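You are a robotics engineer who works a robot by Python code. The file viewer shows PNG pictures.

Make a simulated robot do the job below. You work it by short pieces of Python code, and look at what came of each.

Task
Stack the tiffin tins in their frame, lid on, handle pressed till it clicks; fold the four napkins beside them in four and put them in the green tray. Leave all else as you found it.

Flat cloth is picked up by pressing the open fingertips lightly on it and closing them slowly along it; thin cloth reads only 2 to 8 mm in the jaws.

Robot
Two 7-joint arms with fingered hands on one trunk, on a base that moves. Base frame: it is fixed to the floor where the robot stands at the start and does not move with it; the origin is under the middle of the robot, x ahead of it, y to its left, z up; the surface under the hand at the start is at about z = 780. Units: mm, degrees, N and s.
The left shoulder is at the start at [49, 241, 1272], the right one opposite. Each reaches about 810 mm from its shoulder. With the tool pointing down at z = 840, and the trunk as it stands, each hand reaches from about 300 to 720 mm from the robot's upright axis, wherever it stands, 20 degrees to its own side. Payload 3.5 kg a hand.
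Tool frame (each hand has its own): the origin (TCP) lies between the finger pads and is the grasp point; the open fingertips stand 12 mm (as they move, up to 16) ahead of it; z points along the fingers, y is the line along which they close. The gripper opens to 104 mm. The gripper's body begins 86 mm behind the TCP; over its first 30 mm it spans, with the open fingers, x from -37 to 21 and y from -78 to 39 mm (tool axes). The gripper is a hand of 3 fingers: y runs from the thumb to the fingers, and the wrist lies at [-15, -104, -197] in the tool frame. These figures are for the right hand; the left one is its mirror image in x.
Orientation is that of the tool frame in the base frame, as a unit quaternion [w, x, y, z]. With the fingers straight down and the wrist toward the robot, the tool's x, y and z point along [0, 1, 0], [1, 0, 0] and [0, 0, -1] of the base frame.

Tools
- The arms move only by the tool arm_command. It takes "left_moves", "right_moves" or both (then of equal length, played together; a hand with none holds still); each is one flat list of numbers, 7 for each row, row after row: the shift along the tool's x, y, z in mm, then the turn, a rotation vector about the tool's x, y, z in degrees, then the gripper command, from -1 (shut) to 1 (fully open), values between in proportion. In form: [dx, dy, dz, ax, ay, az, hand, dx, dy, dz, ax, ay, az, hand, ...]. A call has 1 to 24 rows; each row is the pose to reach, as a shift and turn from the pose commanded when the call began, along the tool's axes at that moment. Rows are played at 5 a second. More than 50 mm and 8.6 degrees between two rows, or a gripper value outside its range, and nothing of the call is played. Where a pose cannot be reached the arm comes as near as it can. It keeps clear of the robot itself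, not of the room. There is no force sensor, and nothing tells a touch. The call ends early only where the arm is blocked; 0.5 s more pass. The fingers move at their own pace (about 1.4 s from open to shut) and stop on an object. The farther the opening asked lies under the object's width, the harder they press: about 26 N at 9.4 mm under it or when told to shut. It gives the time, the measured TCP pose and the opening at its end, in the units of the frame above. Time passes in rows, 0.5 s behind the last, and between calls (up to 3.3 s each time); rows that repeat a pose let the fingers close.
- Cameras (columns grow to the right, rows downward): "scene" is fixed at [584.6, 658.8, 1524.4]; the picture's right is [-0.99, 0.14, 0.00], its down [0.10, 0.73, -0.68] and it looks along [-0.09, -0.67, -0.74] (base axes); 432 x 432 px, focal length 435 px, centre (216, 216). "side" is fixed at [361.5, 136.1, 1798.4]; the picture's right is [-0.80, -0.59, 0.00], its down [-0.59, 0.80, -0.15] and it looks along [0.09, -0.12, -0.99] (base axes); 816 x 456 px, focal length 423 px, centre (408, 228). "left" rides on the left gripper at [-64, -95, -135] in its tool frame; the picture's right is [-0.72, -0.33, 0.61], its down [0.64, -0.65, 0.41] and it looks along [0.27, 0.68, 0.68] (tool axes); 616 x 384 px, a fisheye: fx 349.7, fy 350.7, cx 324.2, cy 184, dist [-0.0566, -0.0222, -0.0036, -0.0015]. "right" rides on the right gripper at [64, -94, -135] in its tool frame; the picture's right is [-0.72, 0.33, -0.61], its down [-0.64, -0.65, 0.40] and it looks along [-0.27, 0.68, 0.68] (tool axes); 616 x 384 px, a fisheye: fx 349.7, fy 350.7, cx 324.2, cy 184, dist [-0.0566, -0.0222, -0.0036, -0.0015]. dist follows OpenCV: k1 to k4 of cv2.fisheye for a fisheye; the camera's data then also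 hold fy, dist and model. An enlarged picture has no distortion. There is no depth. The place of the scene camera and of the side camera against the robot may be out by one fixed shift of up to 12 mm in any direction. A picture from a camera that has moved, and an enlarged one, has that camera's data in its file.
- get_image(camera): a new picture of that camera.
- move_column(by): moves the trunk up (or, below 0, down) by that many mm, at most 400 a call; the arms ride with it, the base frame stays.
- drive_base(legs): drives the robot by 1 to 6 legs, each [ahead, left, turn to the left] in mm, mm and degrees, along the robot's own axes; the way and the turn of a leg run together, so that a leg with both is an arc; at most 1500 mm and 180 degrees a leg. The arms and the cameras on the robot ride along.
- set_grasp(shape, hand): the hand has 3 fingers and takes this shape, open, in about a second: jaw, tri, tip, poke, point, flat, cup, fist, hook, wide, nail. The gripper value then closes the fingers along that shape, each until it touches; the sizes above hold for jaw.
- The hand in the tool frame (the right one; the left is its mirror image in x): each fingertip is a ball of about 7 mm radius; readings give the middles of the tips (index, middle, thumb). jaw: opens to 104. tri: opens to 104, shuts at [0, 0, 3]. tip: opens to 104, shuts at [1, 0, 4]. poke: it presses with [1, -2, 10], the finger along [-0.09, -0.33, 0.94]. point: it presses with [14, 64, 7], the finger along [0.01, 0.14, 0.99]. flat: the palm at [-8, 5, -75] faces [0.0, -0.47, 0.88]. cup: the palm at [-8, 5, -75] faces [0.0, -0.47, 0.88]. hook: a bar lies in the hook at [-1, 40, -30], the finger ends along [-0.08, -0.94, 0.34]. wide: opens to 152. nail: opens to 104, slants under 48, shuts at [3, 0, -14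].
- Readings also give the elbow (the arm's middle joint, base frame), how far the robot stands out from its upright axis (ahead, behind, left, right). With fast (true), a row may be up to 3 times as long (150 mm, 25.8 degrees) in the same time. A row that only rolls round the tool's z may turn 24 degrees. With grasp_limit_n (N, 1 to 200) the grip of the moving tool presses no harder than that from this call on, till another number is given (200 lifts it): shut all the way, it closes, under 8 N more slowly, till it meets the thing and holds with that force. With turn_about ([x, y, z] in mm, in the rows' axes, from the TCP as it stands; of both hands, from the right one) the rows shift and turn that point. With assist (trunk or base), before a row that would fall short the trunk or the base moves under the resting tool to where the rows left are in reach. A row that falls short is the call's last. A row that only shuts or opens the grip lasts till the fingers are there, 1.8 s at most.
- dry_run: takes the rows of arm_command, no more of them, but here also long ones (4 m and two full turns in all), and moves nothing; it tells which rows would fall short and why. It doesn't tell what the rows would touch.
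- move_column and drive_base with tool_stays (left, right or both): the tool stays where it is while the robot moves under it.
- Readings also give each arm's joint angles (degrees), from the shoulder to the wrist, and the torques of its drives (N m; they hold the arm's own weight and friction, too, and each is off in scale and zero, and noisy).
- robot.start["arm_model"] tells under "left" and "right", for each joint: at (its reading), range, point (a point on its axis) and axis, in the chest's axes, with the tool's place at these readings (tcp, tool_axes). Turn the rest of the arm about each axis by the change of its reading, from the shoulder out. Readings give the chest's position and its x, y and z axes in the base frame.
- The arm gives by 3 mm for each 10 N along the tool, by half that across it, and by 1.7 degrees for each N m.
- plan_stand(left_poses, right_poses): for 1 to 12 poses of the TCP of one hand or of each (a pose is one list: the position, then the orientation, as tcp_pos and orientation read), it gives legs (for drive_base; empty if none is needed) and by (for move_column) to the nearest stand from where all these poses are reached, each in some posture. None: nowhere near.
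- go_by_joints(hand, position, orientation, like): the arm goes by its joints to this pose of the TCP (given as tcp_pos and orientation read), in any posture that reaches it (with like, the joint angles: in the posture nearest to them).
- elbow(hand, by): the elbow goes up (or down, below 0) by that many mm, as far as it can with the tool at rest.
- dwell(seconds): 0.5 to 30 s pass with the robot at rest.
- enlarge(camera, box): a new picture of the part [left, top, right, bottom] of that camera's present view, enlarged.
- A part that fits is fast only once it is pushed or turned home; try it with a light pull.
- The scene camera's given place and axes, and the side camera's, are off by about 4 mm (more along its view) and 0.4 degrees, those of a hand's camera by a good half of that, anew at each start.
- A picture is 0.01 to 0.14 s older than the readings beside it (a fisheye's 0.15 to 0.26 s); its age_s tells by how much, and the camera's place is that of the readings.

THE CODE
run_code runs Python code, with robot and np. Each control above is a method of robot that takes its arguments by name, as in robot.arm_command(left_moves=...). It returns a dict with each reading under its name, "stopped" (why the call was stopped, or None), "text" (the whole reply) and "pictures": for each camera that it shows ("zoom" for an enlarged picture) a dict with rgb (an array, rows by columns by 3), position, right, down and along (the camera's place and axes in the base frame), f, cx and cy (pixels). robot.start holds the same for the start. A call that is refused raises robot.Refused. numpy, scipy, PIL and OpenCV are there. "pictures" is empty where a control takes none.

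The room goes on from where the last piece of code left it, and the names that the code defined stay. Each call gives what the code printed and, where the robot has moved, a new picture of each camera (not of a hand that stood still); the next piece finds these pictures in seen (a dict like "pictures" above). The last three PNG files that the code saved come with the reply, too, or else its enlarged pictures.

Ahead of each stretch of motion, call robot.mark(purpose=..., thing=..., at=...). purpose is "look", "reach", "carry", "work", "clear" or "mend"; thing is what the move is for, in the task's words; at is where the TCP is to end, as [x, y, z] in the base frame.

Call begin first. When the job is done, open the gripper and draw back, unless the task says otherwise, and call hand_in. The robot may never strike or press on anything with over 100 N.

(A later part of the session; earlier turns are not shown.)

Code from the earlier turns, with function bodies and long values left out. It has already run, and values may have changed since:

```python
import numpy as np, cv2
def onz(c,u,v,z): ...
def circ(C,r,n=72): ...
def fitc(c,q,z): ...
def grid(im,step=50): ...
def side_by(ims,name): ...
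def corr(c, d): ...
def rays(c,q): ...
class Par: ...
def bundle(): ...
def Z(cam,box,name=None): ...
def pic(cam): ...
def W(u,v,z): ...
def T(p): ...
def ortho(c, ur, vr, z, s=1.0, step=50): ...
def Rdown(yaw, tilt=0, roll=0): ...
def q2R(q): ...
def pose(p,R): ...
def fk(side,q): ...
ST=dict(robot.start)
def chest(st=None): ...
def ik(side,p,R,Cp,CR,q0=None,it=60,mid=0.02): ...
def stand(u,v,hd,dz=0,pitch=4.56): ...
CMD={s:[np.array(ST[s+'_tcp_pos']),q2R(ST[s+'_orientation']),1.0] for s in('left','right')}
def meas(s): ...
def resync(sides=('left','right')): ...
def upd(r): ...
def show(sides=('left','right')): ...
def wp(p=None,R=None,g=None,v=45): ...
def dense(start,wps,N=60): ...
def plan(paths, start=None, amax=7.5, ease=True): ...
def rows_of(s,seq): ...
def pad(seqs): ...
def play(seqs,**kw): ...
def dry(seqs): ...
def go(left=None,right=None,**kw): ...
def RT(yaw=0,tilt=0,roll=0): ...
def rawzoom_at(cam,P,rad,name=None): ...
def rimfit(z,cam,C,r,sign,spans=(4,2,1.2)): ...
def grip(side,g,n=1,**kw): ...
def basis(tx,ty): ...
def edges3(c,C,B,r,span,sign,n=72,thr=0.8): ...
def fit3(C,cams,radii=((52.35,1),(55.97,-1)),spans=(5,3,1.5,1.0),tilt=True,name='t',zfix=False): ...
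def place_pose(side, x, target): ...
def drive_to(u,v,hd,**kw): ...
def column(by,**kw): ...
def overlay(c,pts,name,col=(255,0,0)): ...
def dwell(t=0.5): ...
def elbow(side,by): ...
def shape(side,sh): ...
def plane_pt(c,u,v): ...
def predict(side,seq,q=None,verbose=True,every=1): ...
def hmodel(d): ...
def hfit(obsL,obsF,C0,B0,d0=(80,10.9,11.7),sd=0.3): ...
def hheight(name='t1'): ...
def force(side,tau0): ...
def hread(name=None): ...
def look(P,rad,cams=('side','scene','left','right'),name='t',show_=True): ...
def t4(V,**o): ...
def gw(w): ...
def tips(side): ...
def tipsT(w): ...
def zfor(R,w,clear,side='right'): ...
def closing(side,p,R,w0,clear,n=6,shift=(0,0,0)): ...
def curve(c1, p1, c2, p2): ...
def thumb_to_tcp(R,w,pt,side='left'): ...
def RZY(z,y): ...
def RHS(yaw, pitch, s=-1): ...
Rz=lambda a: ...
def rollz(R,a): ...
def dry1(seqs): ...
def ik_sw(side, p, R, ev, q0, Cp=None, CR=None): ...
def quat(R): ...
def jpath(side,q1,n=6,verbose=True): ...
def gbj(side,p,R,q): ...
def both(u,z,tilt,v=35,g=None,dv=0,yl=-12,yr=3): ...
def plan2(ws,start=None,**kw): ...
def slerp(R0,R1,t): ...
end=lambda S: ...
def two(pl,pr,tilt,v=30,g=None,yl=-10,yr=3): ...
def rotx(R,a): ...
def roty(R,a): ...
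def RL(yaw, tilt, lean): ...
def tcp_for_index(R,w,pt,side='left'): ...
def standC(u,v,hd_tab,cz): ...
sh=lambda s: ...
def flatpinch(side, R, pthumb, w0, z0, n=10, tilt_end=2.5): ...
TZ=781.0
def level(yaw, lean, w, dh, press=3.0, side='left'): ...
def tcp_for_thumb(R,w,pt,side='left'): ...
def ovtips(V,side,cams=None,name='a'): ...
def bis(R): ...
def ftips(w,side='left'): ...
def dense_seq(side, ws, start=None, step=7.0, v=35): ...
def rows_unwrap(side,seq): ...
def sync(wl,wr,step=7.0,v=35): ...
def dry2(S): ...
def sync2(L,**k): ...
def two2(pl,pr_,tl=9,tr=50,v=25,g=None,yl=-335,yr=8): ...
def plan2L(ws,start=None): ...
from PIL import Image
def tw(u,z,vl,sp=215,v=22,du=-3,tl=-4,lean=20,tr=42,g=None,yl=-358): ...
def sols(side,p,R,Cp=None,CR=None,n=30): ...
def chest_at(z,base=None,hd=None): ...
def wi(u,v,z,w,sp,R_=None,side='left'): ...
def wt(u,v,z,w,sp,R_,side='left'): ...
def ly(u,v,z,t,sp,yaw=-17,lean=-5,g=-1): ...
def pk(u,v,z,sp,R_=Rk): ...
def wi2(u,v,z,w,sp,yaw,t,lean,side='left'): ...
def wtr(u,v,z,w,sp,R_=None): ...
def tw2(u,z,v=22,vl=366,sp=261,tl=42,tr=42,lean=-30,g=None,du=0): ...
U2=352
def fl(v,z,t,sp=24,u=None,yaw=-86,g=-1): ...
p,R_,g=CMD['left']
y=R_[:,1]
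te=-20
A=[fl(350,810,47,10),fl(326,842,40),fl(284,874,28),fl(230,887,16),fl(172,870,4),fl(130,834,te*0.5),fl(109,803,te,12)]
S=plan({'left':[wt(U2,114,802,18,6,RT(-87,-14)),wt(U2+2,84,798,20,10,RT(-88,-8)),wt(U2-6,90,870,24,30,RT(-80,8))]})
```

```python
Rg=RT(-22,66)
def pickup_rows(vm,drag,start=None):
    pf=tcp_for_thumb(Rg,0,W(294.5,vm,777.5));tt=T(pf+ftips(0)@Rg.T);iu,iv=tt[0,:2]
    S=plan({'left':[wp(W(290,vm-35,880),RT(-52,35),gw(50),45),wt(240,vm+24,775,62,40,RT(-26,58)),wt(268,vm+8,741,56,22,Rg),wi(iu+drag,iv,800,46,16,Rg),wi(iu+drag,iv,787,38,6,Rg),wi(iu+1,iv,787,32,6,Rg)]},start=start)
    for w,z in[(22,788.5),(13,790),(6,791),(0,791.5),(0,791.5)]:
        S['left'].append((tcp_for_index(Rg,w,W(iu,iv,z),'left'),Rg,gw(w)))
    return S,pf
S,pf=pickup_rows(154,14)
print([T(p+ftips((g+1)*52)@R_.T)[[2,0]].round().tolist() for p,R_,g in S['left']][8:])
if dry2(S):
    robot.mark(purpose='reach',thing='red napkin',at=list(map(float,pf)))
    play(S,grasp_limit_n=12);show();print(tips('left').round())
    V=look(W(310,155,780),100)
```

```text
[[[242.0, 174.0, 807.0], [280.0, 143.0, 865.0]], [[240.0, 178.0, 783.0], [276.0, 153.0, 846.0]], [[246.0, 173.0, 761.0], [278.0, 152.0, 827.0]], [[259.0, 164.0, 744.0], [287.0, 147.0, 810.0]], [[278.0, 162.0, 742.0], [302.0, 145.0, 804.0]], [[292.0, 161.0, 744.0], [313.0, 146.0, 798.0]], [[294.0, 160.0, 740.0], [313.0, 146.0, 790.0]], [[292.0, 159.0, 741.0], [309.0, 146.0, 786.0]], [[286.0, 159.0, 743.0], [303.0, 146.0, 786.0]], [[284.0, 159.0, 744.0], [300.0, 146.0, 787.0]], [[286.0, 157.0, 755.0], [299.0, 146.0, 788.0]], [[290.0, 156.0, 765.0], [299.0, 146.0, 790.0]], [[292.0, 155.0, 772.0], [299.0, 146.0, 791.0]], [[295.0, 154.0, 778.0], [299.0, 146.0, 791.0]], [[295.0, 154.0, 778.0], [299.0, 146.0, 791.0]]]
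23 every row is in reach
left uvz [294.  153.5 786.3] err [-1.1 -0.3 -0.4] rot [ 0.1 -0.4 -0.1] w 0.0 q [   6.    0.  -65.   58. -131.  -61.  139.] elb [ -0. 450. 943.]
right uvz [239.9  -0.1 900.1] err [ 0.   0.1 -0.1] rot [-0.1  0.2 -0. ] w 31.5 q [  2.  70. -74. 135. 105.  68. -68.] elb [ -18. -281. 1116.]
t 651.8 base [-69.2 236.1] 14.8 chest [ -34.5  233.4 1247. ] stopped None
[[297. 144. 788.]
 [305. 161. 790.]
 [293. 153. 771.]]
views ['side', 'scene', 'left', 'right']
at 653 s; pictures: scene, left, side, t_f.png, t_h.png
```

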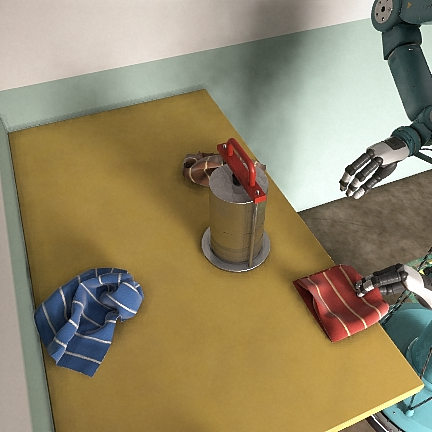

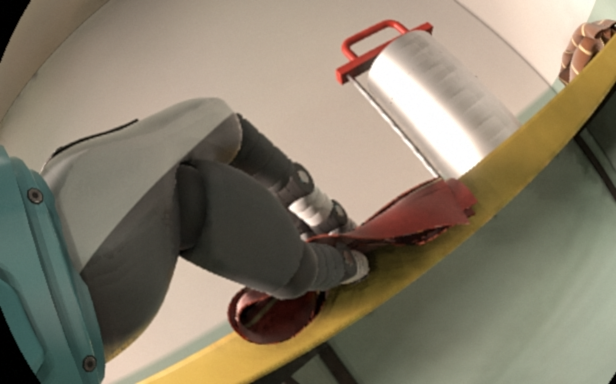

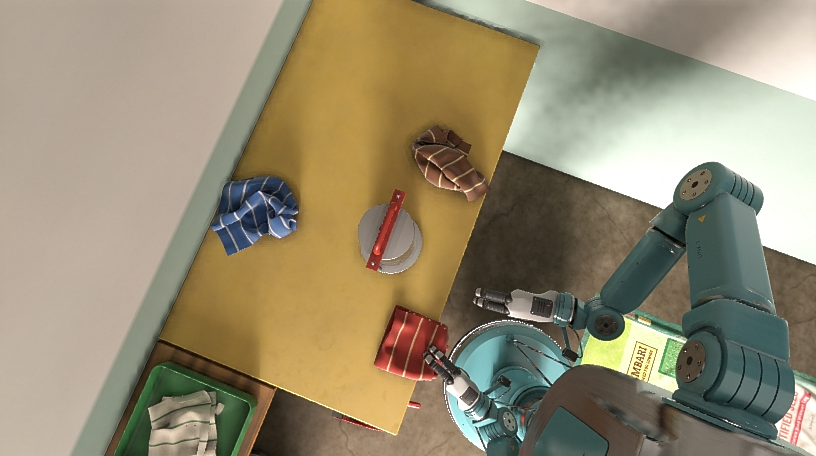

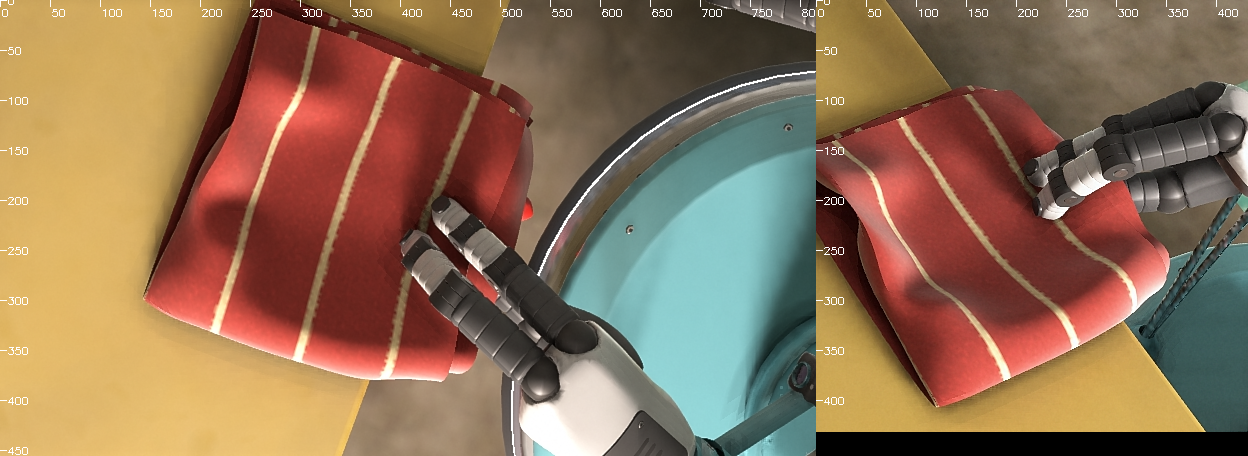

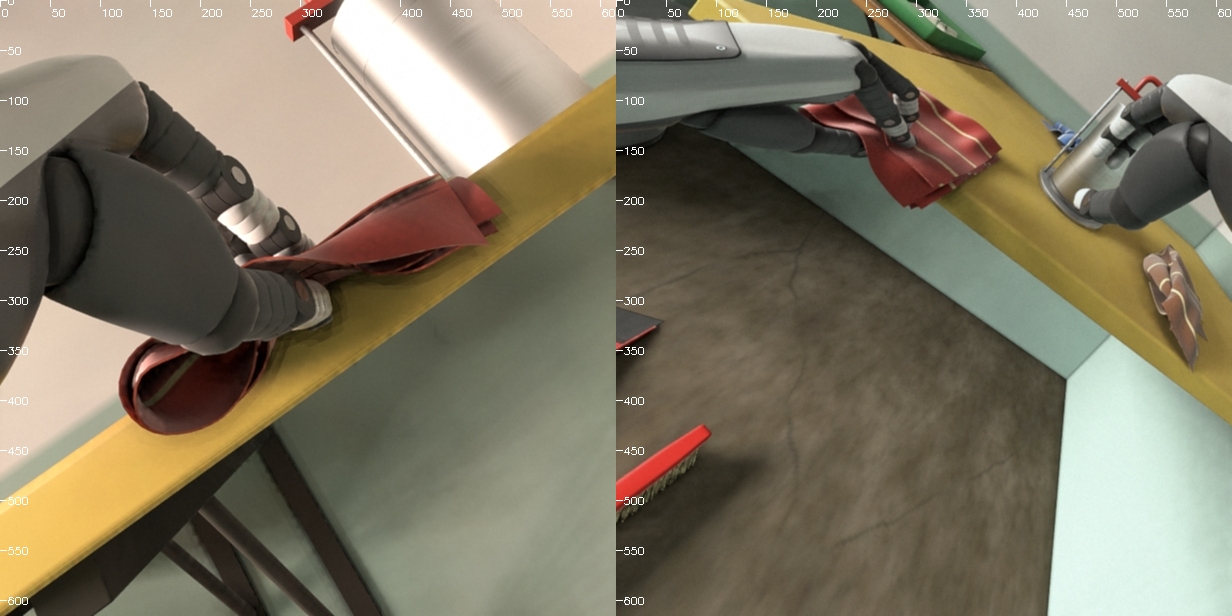

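```python
S=plan({'left':[wp(W(298,155,812),RT(-22,62),-1,10),wp(W(338,162,872),RT(-22,50),-1,22),wp(W(400,195,945),RT(-20,42),-1,30),wp(W(500,300,1030),RT(-18,38),-1,40),wp(W(600,400,1085),RT(-17,38),-1,40)]})
if dry2(S):
    robot.mark(purpose='carry',thing='red napkin',at=list(map(float,W(712,508,826))))
    play(S);drive_to(-48,200,-24,tool_stays='left');show();column(-120);show()
    V=look(W(720,480,850),170)
```

```text
19 every row is in reach
left uvz [ 598.7  401.9 1085.6] err [0. 0. 0.] rot [0. 0. 0.] w 0.0 q [ 22.  75. -22. 120.  13. -40.  67.] elb [ 221.  682. 1171.]
right uvz [ 159.9 -103.7  900.1] err [0. 0. 0.] rot [0. 0. 0.] w 31.5 q [  2.  70. -74. 135. 105.  68. -68.] elb [-177. -285. 1116.]
t 661.0 base [-58.7 219.2] -4.3 chest [ -22.8  207.  1247.9] stopped None
left uvz [598.6 401.6 966.5] err [0. 0. 0.] rot [0. 0. 0.] w 0.0 q [  5.  63.   8. 127.  20. -45.  48.] elb [214. 665. 991.]
right uvz [ 159.5 -103.9  780.6] err [0. 0. 0.] rot [0. 0. 0.] w 31.5 q [-16.  68. -56. 136.  96.  65. -68.] elb [-185. -278.  998.]
t 663.5 base [-58.7 219.1] -4.3 chest [  11.4  194.5 1129.2] stopped None
views ['side', 'left']
at 664 s; pictures: scene, right, left, side, t_f.png, t_h.png
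```

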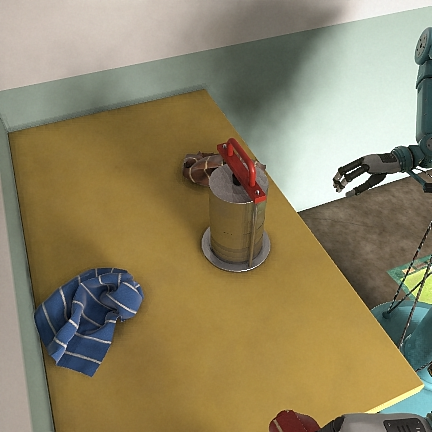

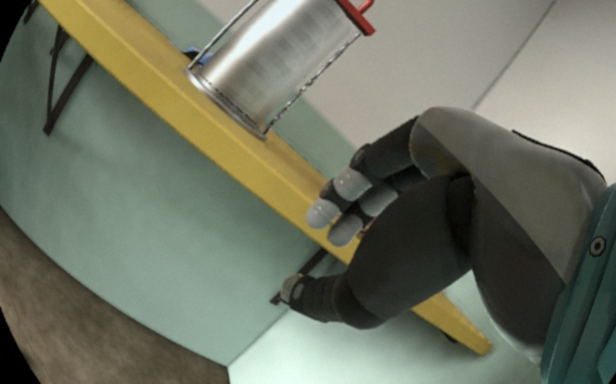

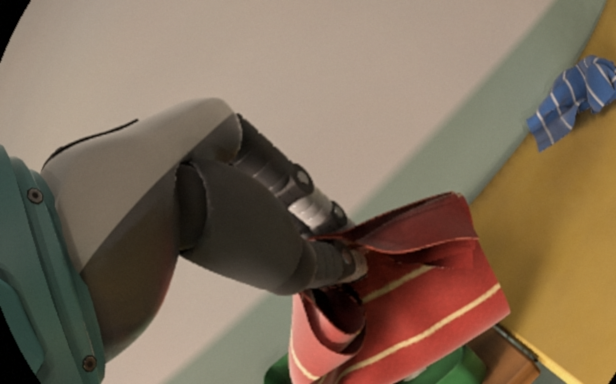

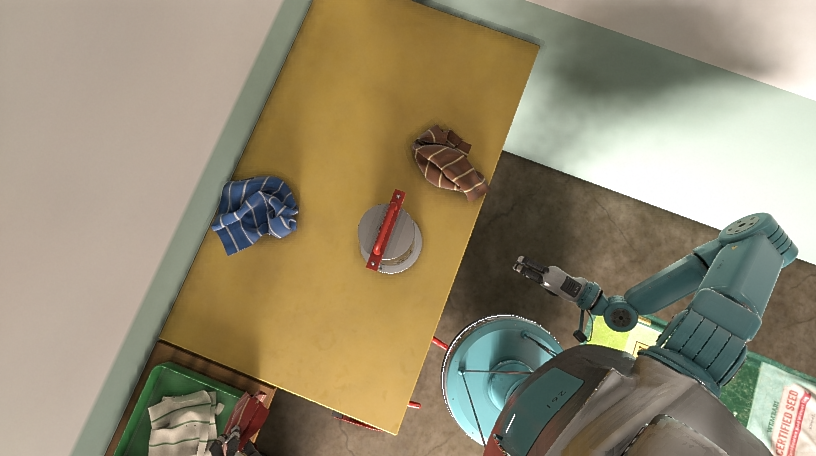

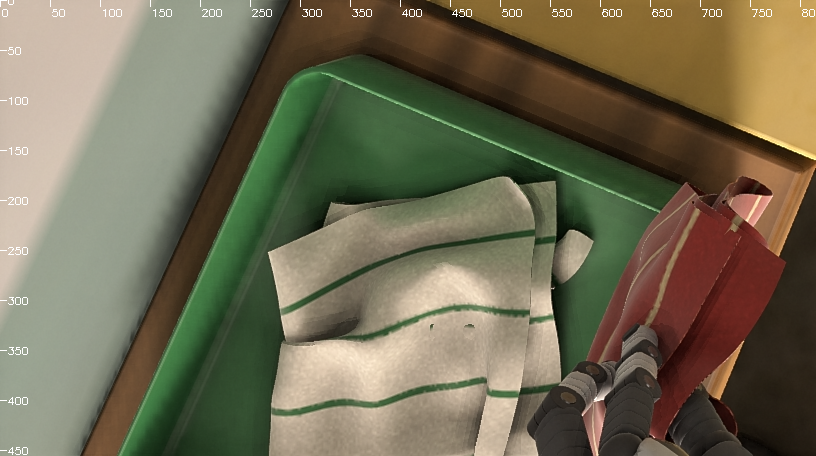

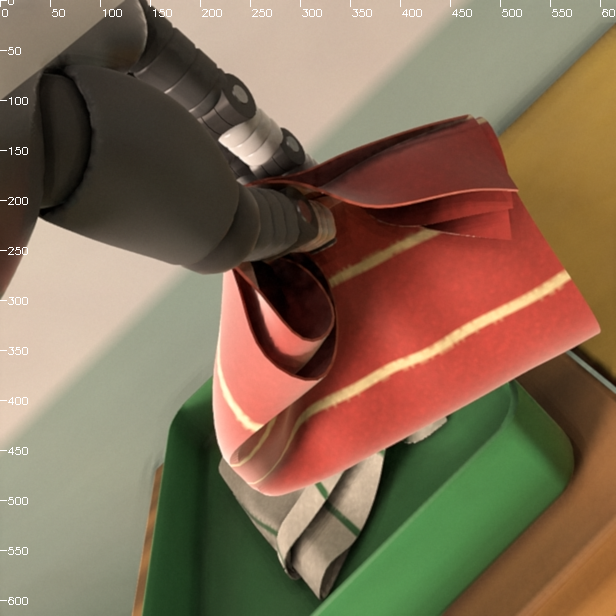

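```python
S=plan({'left':[wp(W(700,470,985),RL(-17,8,0),-1,30)]})
if dry2(S):
    play(S)
    x,y,h=ST['robot x, y, heading']
    drive_to(-48,200,-24,tool_stays='left');print(ST['text'][:600]);show()
    V=look(W(720,480,900),130)
```

```text
6 every row is in reach
time: 670.3
left_tcp_pos: [551.9, 637.7, 983.4]
left_orientation: [0.05, 0.717, 0.694, 0.046]
left_width: 0.0
left_shape: jaw
left_fingertips: [[-6.8, 3.6, 4.3], [10.9, 4.0, 4.6], [-1.6, -12.3, 4.5]]
left_joint angles: [48.4, 116.4, -55.6, 90.7, 110.9, -30.5, 0.8]
left_joint torques: [2.16, 11.37, 5.85, -1.79, 0.12, 0.71, -0.01]
left_elbow: [149.0, 643.0, 1225.0]
right_tcp_pos: [93.7, -157.0, 780.1]
right_orientation: [0.285, 0.744, 0.564, 0.216]
right_width: 31.5
right_shape: jaw
right_fingertips: [[6.5, 20.2, 3.2], [-11.3, 21.7, 4.1], [0.1, -23.0, 3.2]]
right_joint angles: [-15.8, 68.0, -56.
left uvz [699.8 470.7 983.4] err [0. 0. 0.] rot [0. 0. 0.] w 0.0 q [ 48. 116. -56.  91. 111. -30.   1.] elb [ 312.  581. 1225.]
right uvz [  49.3 -176.1  780.1] err [0. 0. 0.] rot [0. 0. 0.] w 31.5 q [-16.  68. -56. 136.  96.  65. -68.] elb [-334. -224.  998.]
t 670.3 base [-48.  198.6] -23.8 chest [  10.4  155.  1129. ] stopped None
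views ['side', 'left']
at 671 s; pictures: scene, right, left, side, t_f.png, t_h.png
```

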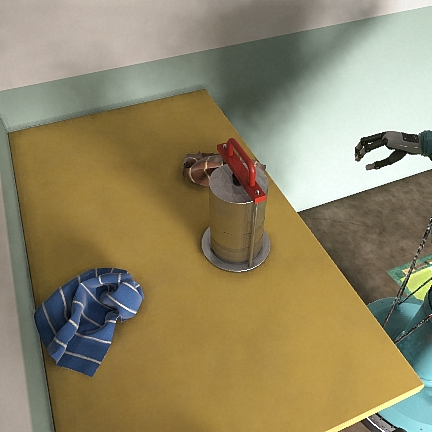

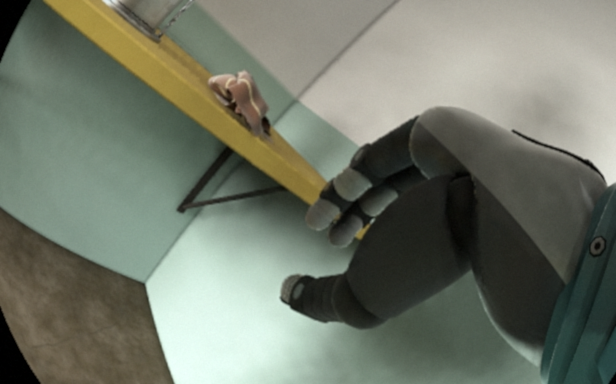

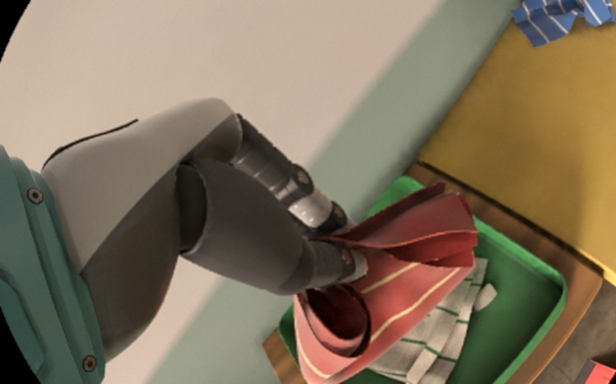

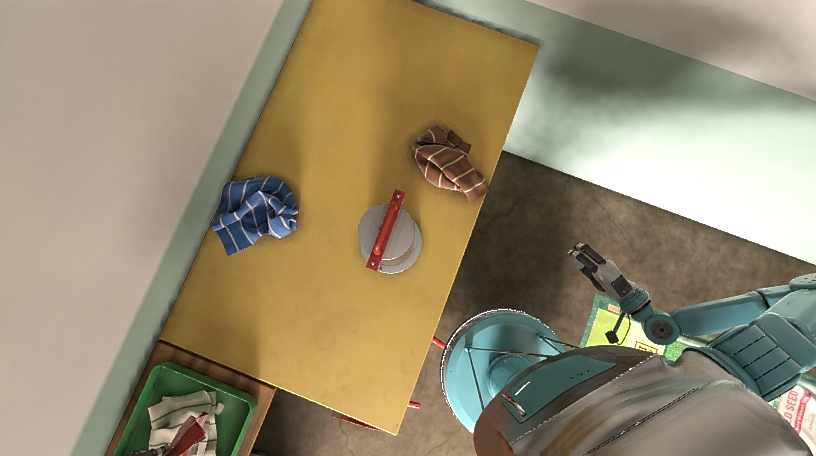

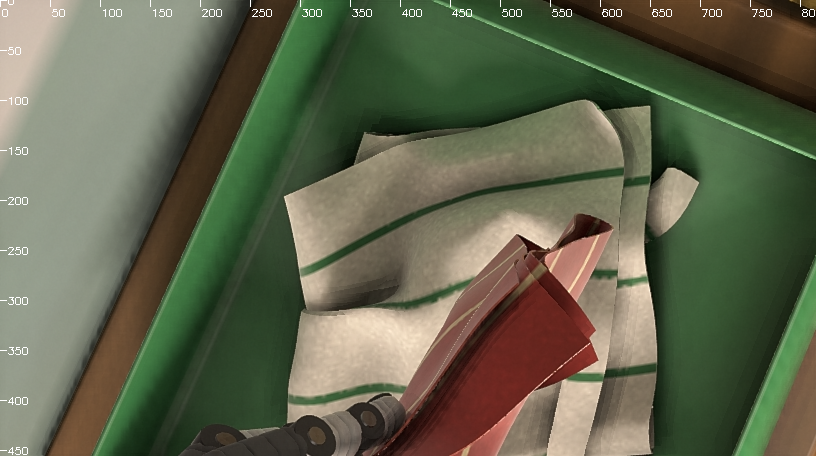

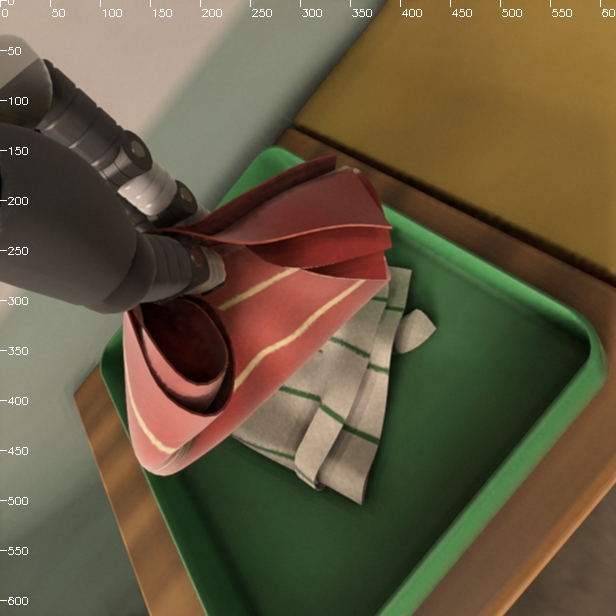

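```python
for z in(995,975,955):
    print(z,[T(onz(V['left'],*uv,z)).round()[:2].tolist() for uv in[(130,312),(150,385),(205,416),(232,380),(215,315),(185,298)]])
for z in(870,850):
    print(z,[T(onz(V['left'],*uv,z)).round()[:2].tolist() for uv in[(125,400),(163,476),(240,420),(388,285)]])
print(t4(V,side=(610,228),left=(388,285)),t4(V,side=(597,360),left=(391,248)),t4(V,side=(520,236),left=(335,156)))
```

```text
995 [[687.0, 496.0], [662.0, 502.0], [642.0, 493.0], [643.0, 481.0], [659.0, 474.0], [672.0, 478.0]]
975 [[708.0, 506.0], [678.0, 513.0], [655.0, 502.0], [655.0, 488.0], [675.0, 479.0], [690.0, 484.0]]
955 [[729.0, 515.0], [694.0, 524.0], [667.0, 511.0], [668.0, 495.0], [691.0, 485.0], [708.0, 490.0]]
870 [[771.0, 590.0], [717.0, 589.0], [703.0, 534.0], [688.0, 431.0]]
850 [[788.0, 603.0], [729.0, 601.0], [714.0, 541.0], [698.0, 430.0]]
(array([695.3, 431.1, 856.9]), array([1., 1.])) (array([648. , 426.6, 964.3]), array([0.2, 0.2])) (array([695. , 405.8, 951.6]), array([1., 1.]))
at 671 s; pictures: none, as the robot has not moved
```

```python
def ly(u,v,z,t,sp,yaw=-17,lean=0,g=-1): return wp(W(u,v,z),RL(yaw,t,lean),g,sp)
S=plan({'left':[ly(780,490,975,12,30),ly(820,497,945,16,18),ly(808,498,915,16,14),ly(778,499,885,16,16),ly(745,500,858,18,14)]})
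if dry2(S):
    play(S);show()
    V=look(W(760,505,830),130,cams=('side','left'))
```

```text
15 every row is in reach
left uvz [744.6 499.8 858.3] err [-0.4 -0.2  0.3] rot [ 0.2 -0.1 -0.1] w 0.0 q [ 66. 101. -88.  76. 151.  -8. -49.] elb [ 349.  578. 1145.]
right uvz [  49.1 -176.   780. ] err [-0.2  0.1 -0.1] rot [0. 0. 0.] w 31.5 q [-16.  68. -56. 136.  96.  65. -68.] elb [-334. -223.  998.]
t 674.2 base [-48.  198.6] -23.8 chest [  10.   155.1 1129.7] stopped None
views ['side', 'left']
at 675 s; pictures: scene, left, side, t_f.png, t_h.png
```

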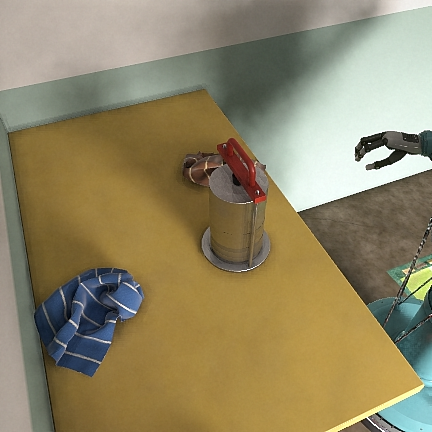

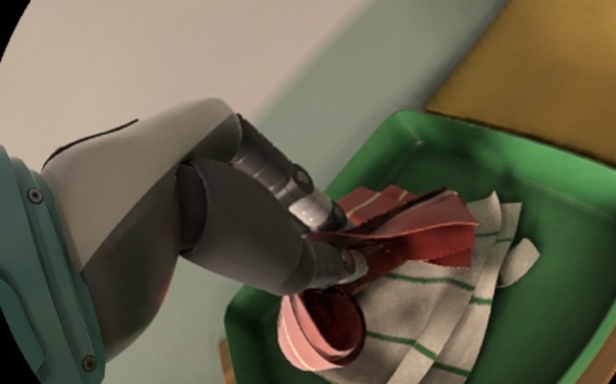

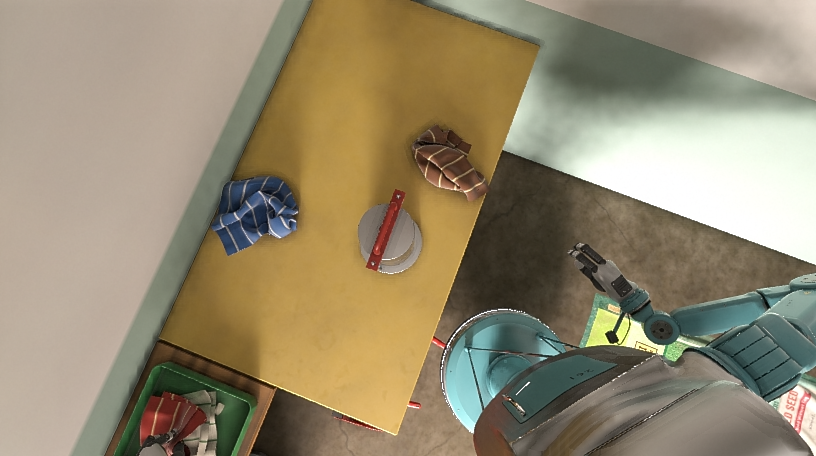

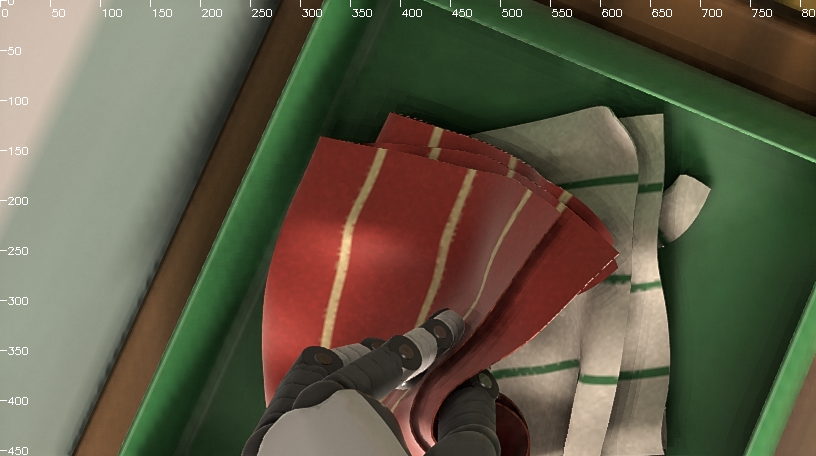

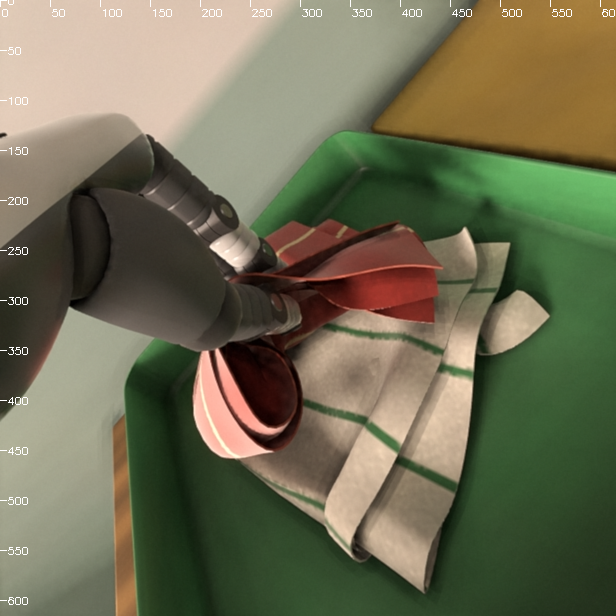

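```python
S=plan({'left':[ly(724,496,840,22,12,yaw=-30),ly(712,492,829,24,8,yaw=-40)]},amax=5)
if dry2(S):
    play(S);show()
    V=look(W(745,505,820),120,cams=('side','left'))
```

```text
6 every row is in reach
left uvz [712.3 491.6 828.9] err [ 0.3 -0.4 -0.1] rot [-0.2  0.  -0. ] w 0.0 q [ 136.  107. -142.   63.  159.  -38.  -87.] elb [ 328.  585. 1066.]
right uvz [  49.4 -176.3  780. ] err [ 0.1 -0.2 -0.1] rot [ 0.1 -0.1  0.1] w 31.5 q [-15.  68. -57. 136.  96.  65. -68.] elb [-334. -225.  997.]
t 676.8 base [-48.  198.5] -23.8 chest [  10.8  154.5 1128.6] stopped None
views ['side', 'left']
at 677 s; pictures: scene, left, side, t_f.png, t_h.png
```

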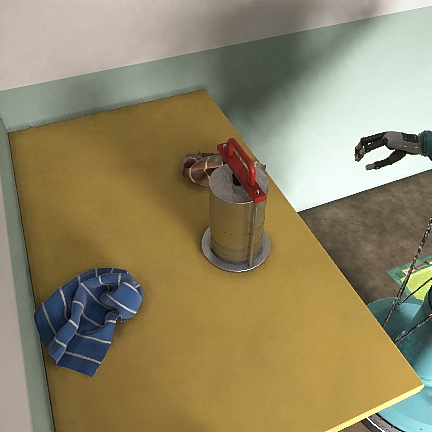

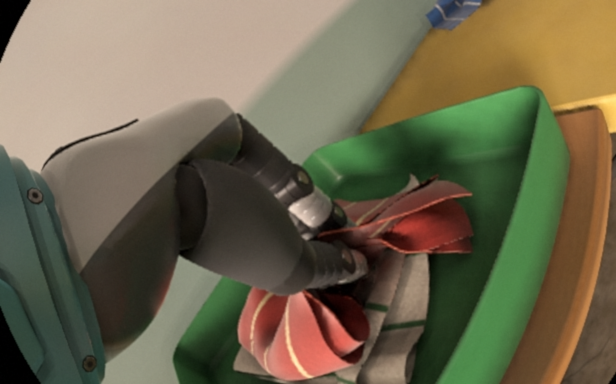

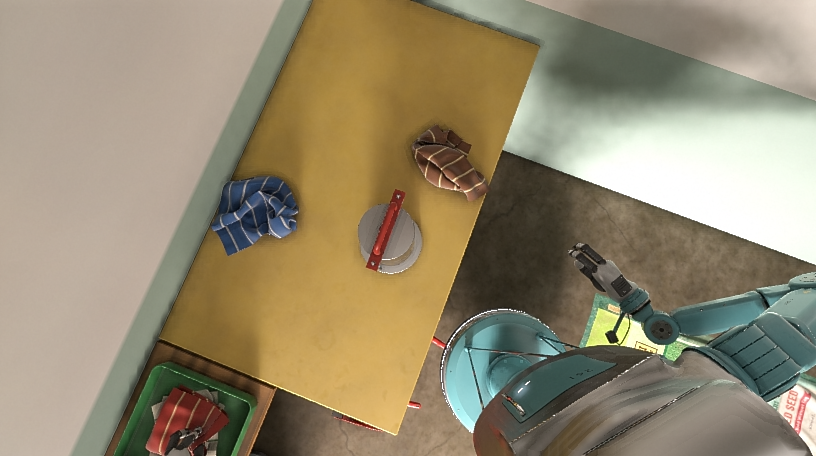

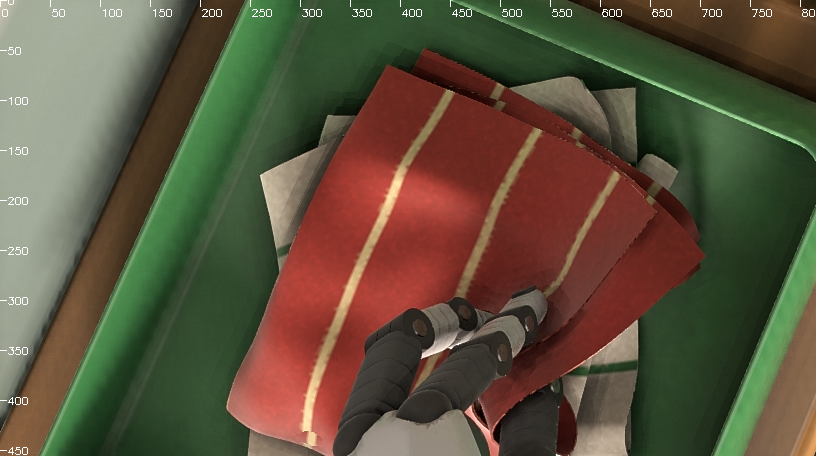

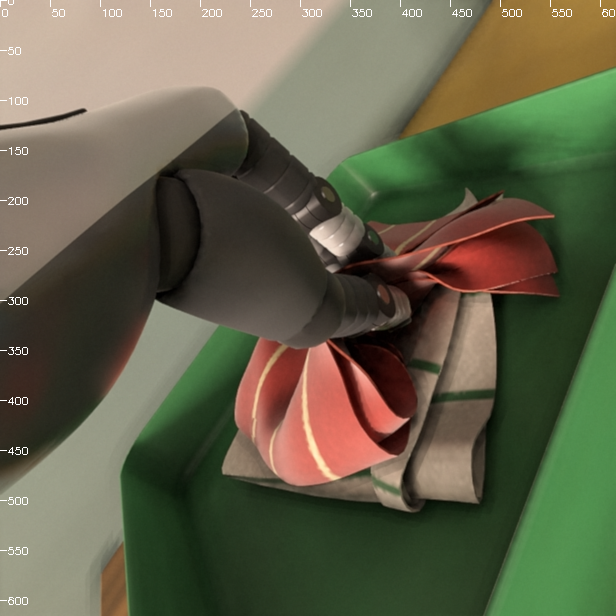

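```python
Rq=RL(-40,24,0);th=T(CMD['left'][0]+Rq@ftips(0)[2]);print(th.round())
print('tube end',t4(V,side=(577,430),left=(415,400)))
S=plan({'left':[wt(*th,36,7,RL(-36,30,0))]})
if dry2(S):
    robot.mark(purpose='clear',thing='red napkin',at=list(map(float,S['left'][-1][0])))
    play(S);show()
    V=look(W(725,510,815),100,cams=('side','left'))
```

```text
[707. 496. 823.]
tube end (array([679.3, 521. , 812.5]), array([1., 1.]))
4 every row is in reach
left uvz [724.4 482.8 838.8] err [ 0.1 -0.8  0.2] rot [0.  0.3 0. ] w 30.8 q [ 145.  113. -142.   66.  152.  -33.  -84.] elb [ 313.  585. 1040.]
right uvz [  49.2 -176.3  779.9] err [-0.1 -0.2 -0.2] rot [ 0.1 -0.1  0.1] w 31.5 q [-15.  68. -57. 136.  96.  65. -68.] elb [-334. -224.  997.]
t 678.0 base [-48.  198.5] -23.8 chest [  10.5  154.6 1128.7] stopped None
views ['side', 'left']
at 678 s; pictures: scene, left, side, t_f.png, t_h.png
```

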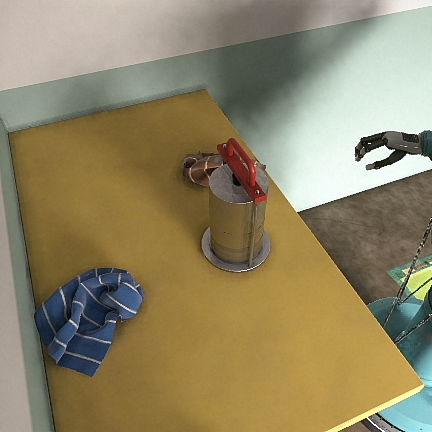

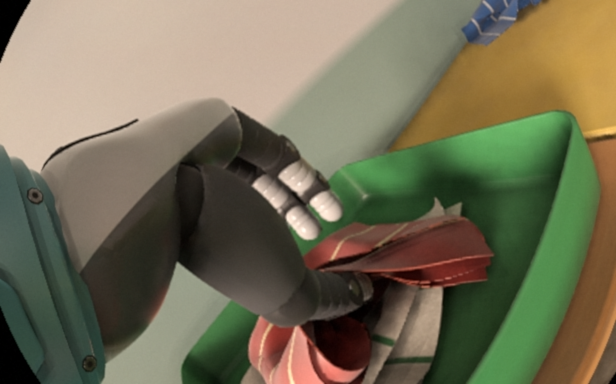

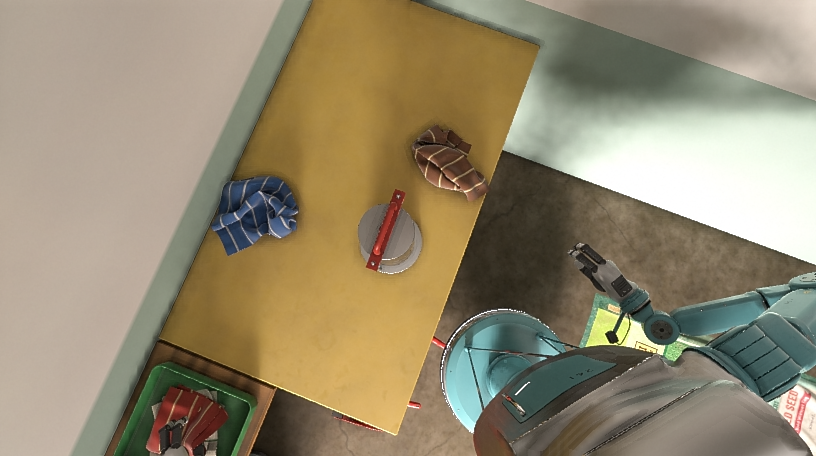

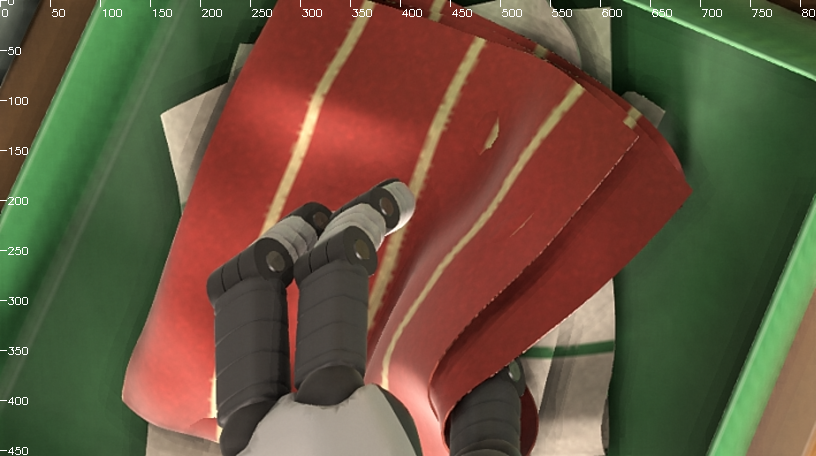

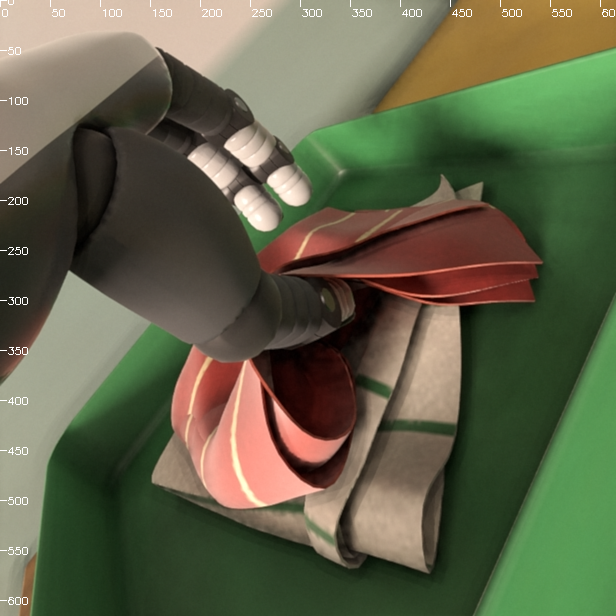

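```python
Rs=RL(-25,24,0)
S=plan({'left':[wt(690,500,820,70,9,Rs),wt(680,533,817,76,10,Rs),wt(672,563,819,76,10,Rs),wt(660,562,900,70,28,RL(-22,24,0))]})
if dry2(S):
    play(S);show()
    V=look(W(745,510,815),120,cams=('side','left'))
```

```text
13 every row is in reach
left uvz [695.9 547.1 920.5] err [ 0.6 -0.7  0.3] rot [ 0.1 -0.1 -0.2] w 69.5 q [ 105.  118. -104.   83.  129.  -25.  -46.] elb [ 264.  618. 1110.]
right uvz [  49.2 -176.3  779.9] err [-0.1 -0.2 -0.2] rot [ 0.1 -0.1  0.1] w 31.5 q [-15.  68. -57. 136.  96.  65. -68.] elb [-334. -224.  998.]
t 681.1 base [-48.  198.5] -23.8 chest [  10.1  154.8 1129.5] stopped None
views ['side', 'left']
at 681 s; pictures: scene, left, side, t_f.png, t_h.png
```

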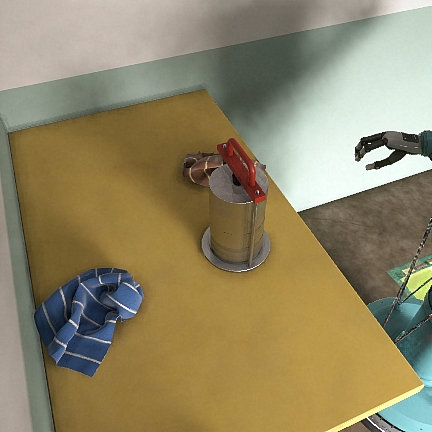

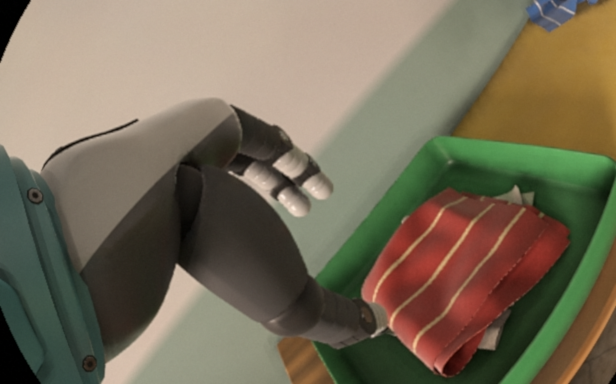

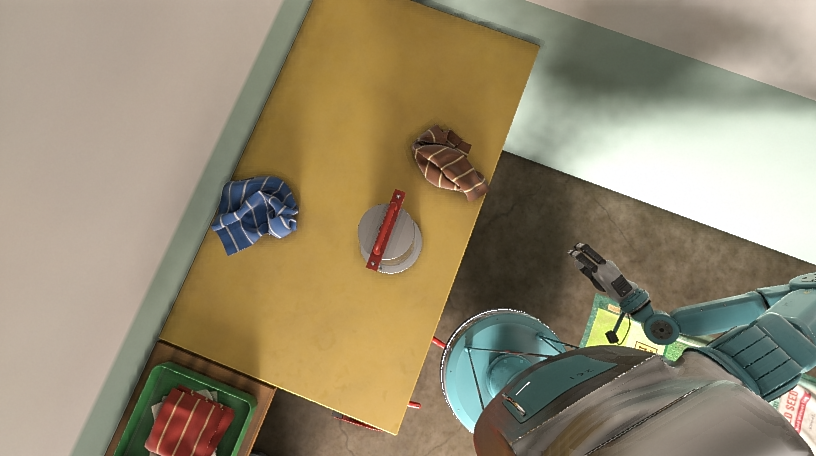

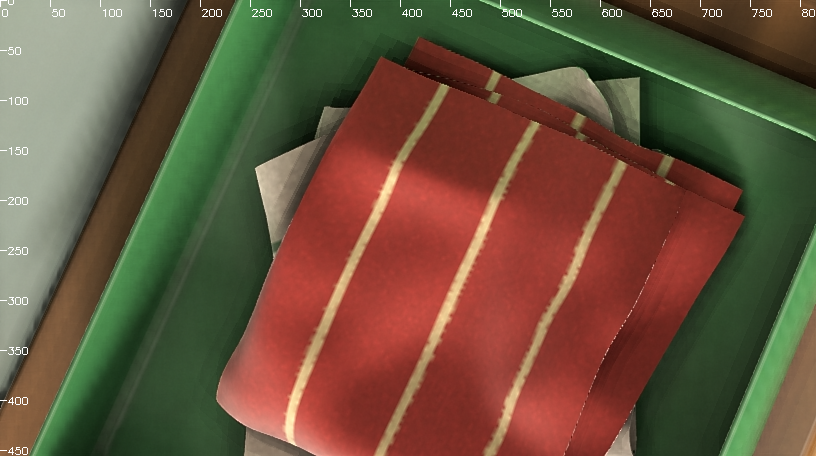

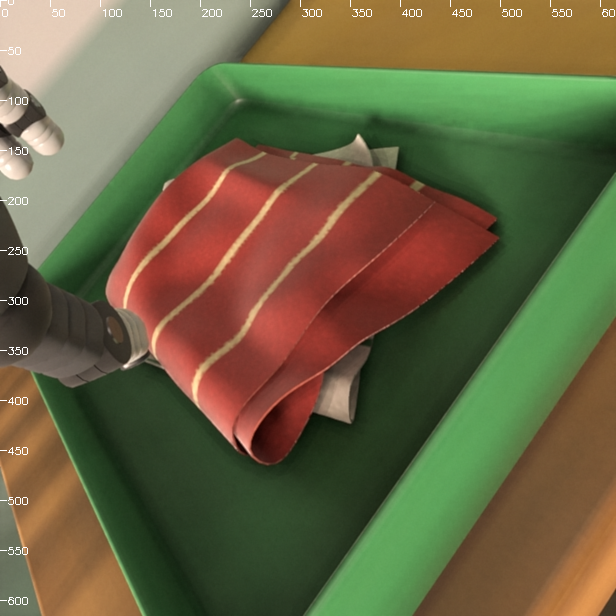

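```python
Vb=look(W(800,30,790),130,cams=('side','scene','left'))
Image.fromarray(np.concatenate([ortho(Vb['side'],(690,910),(-100,150),TZ+3,2.4,20),ortho(Vb['scene'],(690,910),(-100,150),TZ+3,2.4,20)],1)).save('o.png')
```

```text
views ['side', 'scene', 'left']
at 681 s; pictures: t_f.png, t_h.png, o.png
```

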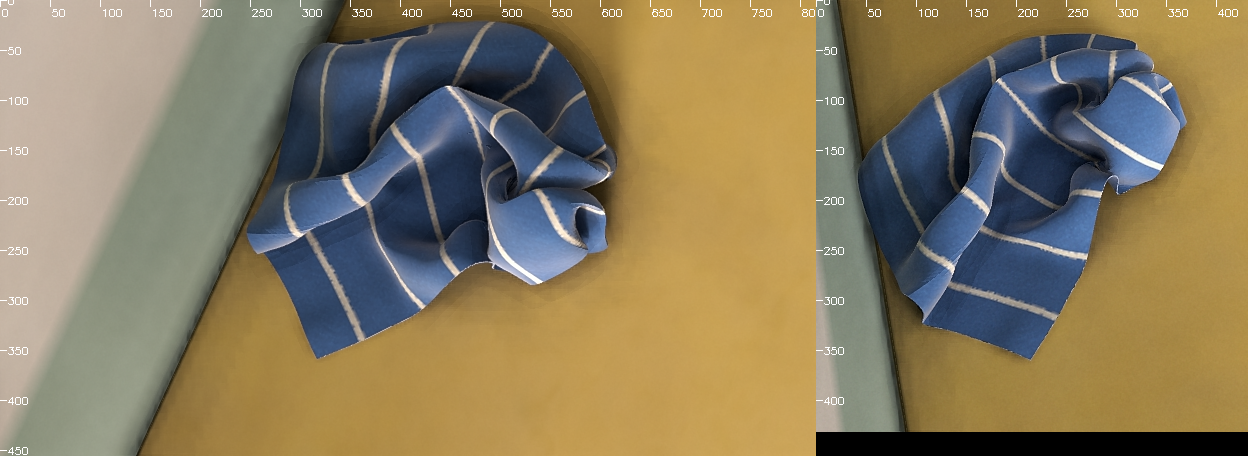

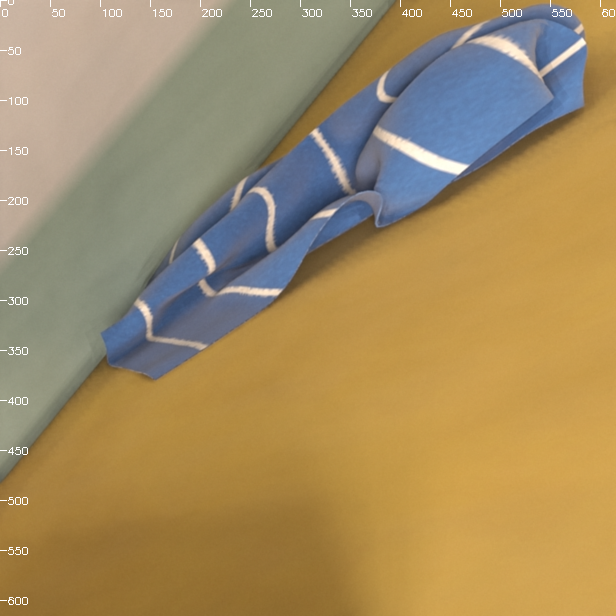

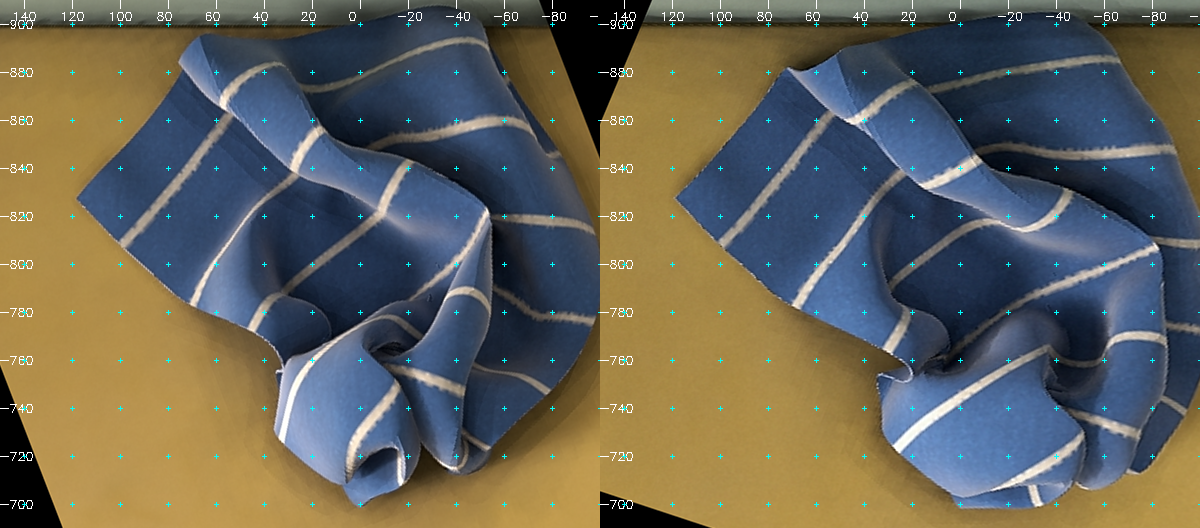

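```python
def wth(u,v,z,sp,yaw,t,w=2,lean=0): return wt(u,v,z,w,sp,RL(yaw,t,lean))
A=[wth(760,330,900,45,-24,30,30),wth(824,100,825,40,-22,36),wth(828.5,88,800,14,-22,36),wth(828.5,88,785.3,7,-22,36)]
B=[wth(790,122,785.3,18,-24,35),wth(720,190,785.3,26,-30,33),wth(630,276,785.3,26,-38,30),wth(556,345,785.3,18,-45,28)]
S=plan({'left':A+B});dry2(S)
pr=predict('left',S['left'],every=4)
```

```text
34 left hand would fall short: row 9, 10, 11, 12, 13, 14 (row 9: joint 1, 2, 5 at its end (1 is at the shoulder); short by 20.0 mm and 1.0 degrees; another posture of the arm reaches the last pose; with assist the robot looks for a place from which the 
l 0 [706. 523. 920.] e 0.0 mg 31 elb [ 274.  615. 1116.] wr [ 548.  605. 1056.] frame 559 [ 103.  116. -104.   85.  128.  -21.  -43.]
l 4 [767. 357. 916.] e 0.0 mg 15 elb [ 380.  549. 1174.] wr [ 602.  446. 1037.] frame 441 [ 18. 102. -38.  91. 149.   9. -42.]
l 8 [805. 202. 890.] e 0.0 mg 9 elb [ 465.  378. 1206.] wr [630. 293. 997.] frame 319 [-48. 133.   2.  83. 155.  35. -11.]
l 12 [832.  91. 823.] e 31.1 mg 0 elb [ 477.  291. 1154.] wr [645. 200. 950.] frame 244 [-66. 147.  11.  67. 164.  33.  -8.]
l 16 [824.  94. 793.] e 46.2 mg 0 elb [ 477.  291. 1154.] wr [634. 206. 939.] frame 244 [-66. 147.   9.  70. 164.  34.  -7.]
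l 20 [762. 152. 793.] e 2.6 mg 0 elb [ 478.  297. 1153.] wr [592. 253. 901.] frame 265 [-66. 147.   0.  81. 159.  50.   0.]
l 24 [688. 223. 793.] e 0.0 mg 10 elb [ 467.  407. 1169.] wr [535. 341. 905.] frame 292 [-56. 126.  -2.  99. 138.  54. -10.]
l 28 [620. 286. 792.] e 0.0 mg 24 elb [ 446.  455. 1187.] wr [484. 418. 912.] frame 308 [-42. 120. -22. 109. 121.  59.  -7.]
l 32 [567. 334. 792.] e 0.0 mg 27 elb [ 440.  463. 1196.] wr [445. 475. 917.] frame 333 [-38. 120. -38. 113. 109.  68.  -3.]
l 33 [561. 340. 792.] e 0.0 mg 27 elb [ 439.  464. 1197.] wr [441. 482. 917.] frame 337 [-38. 120. -40. 113. 108.  69.  -3.]
at 681 s; pictures: scene, side
```

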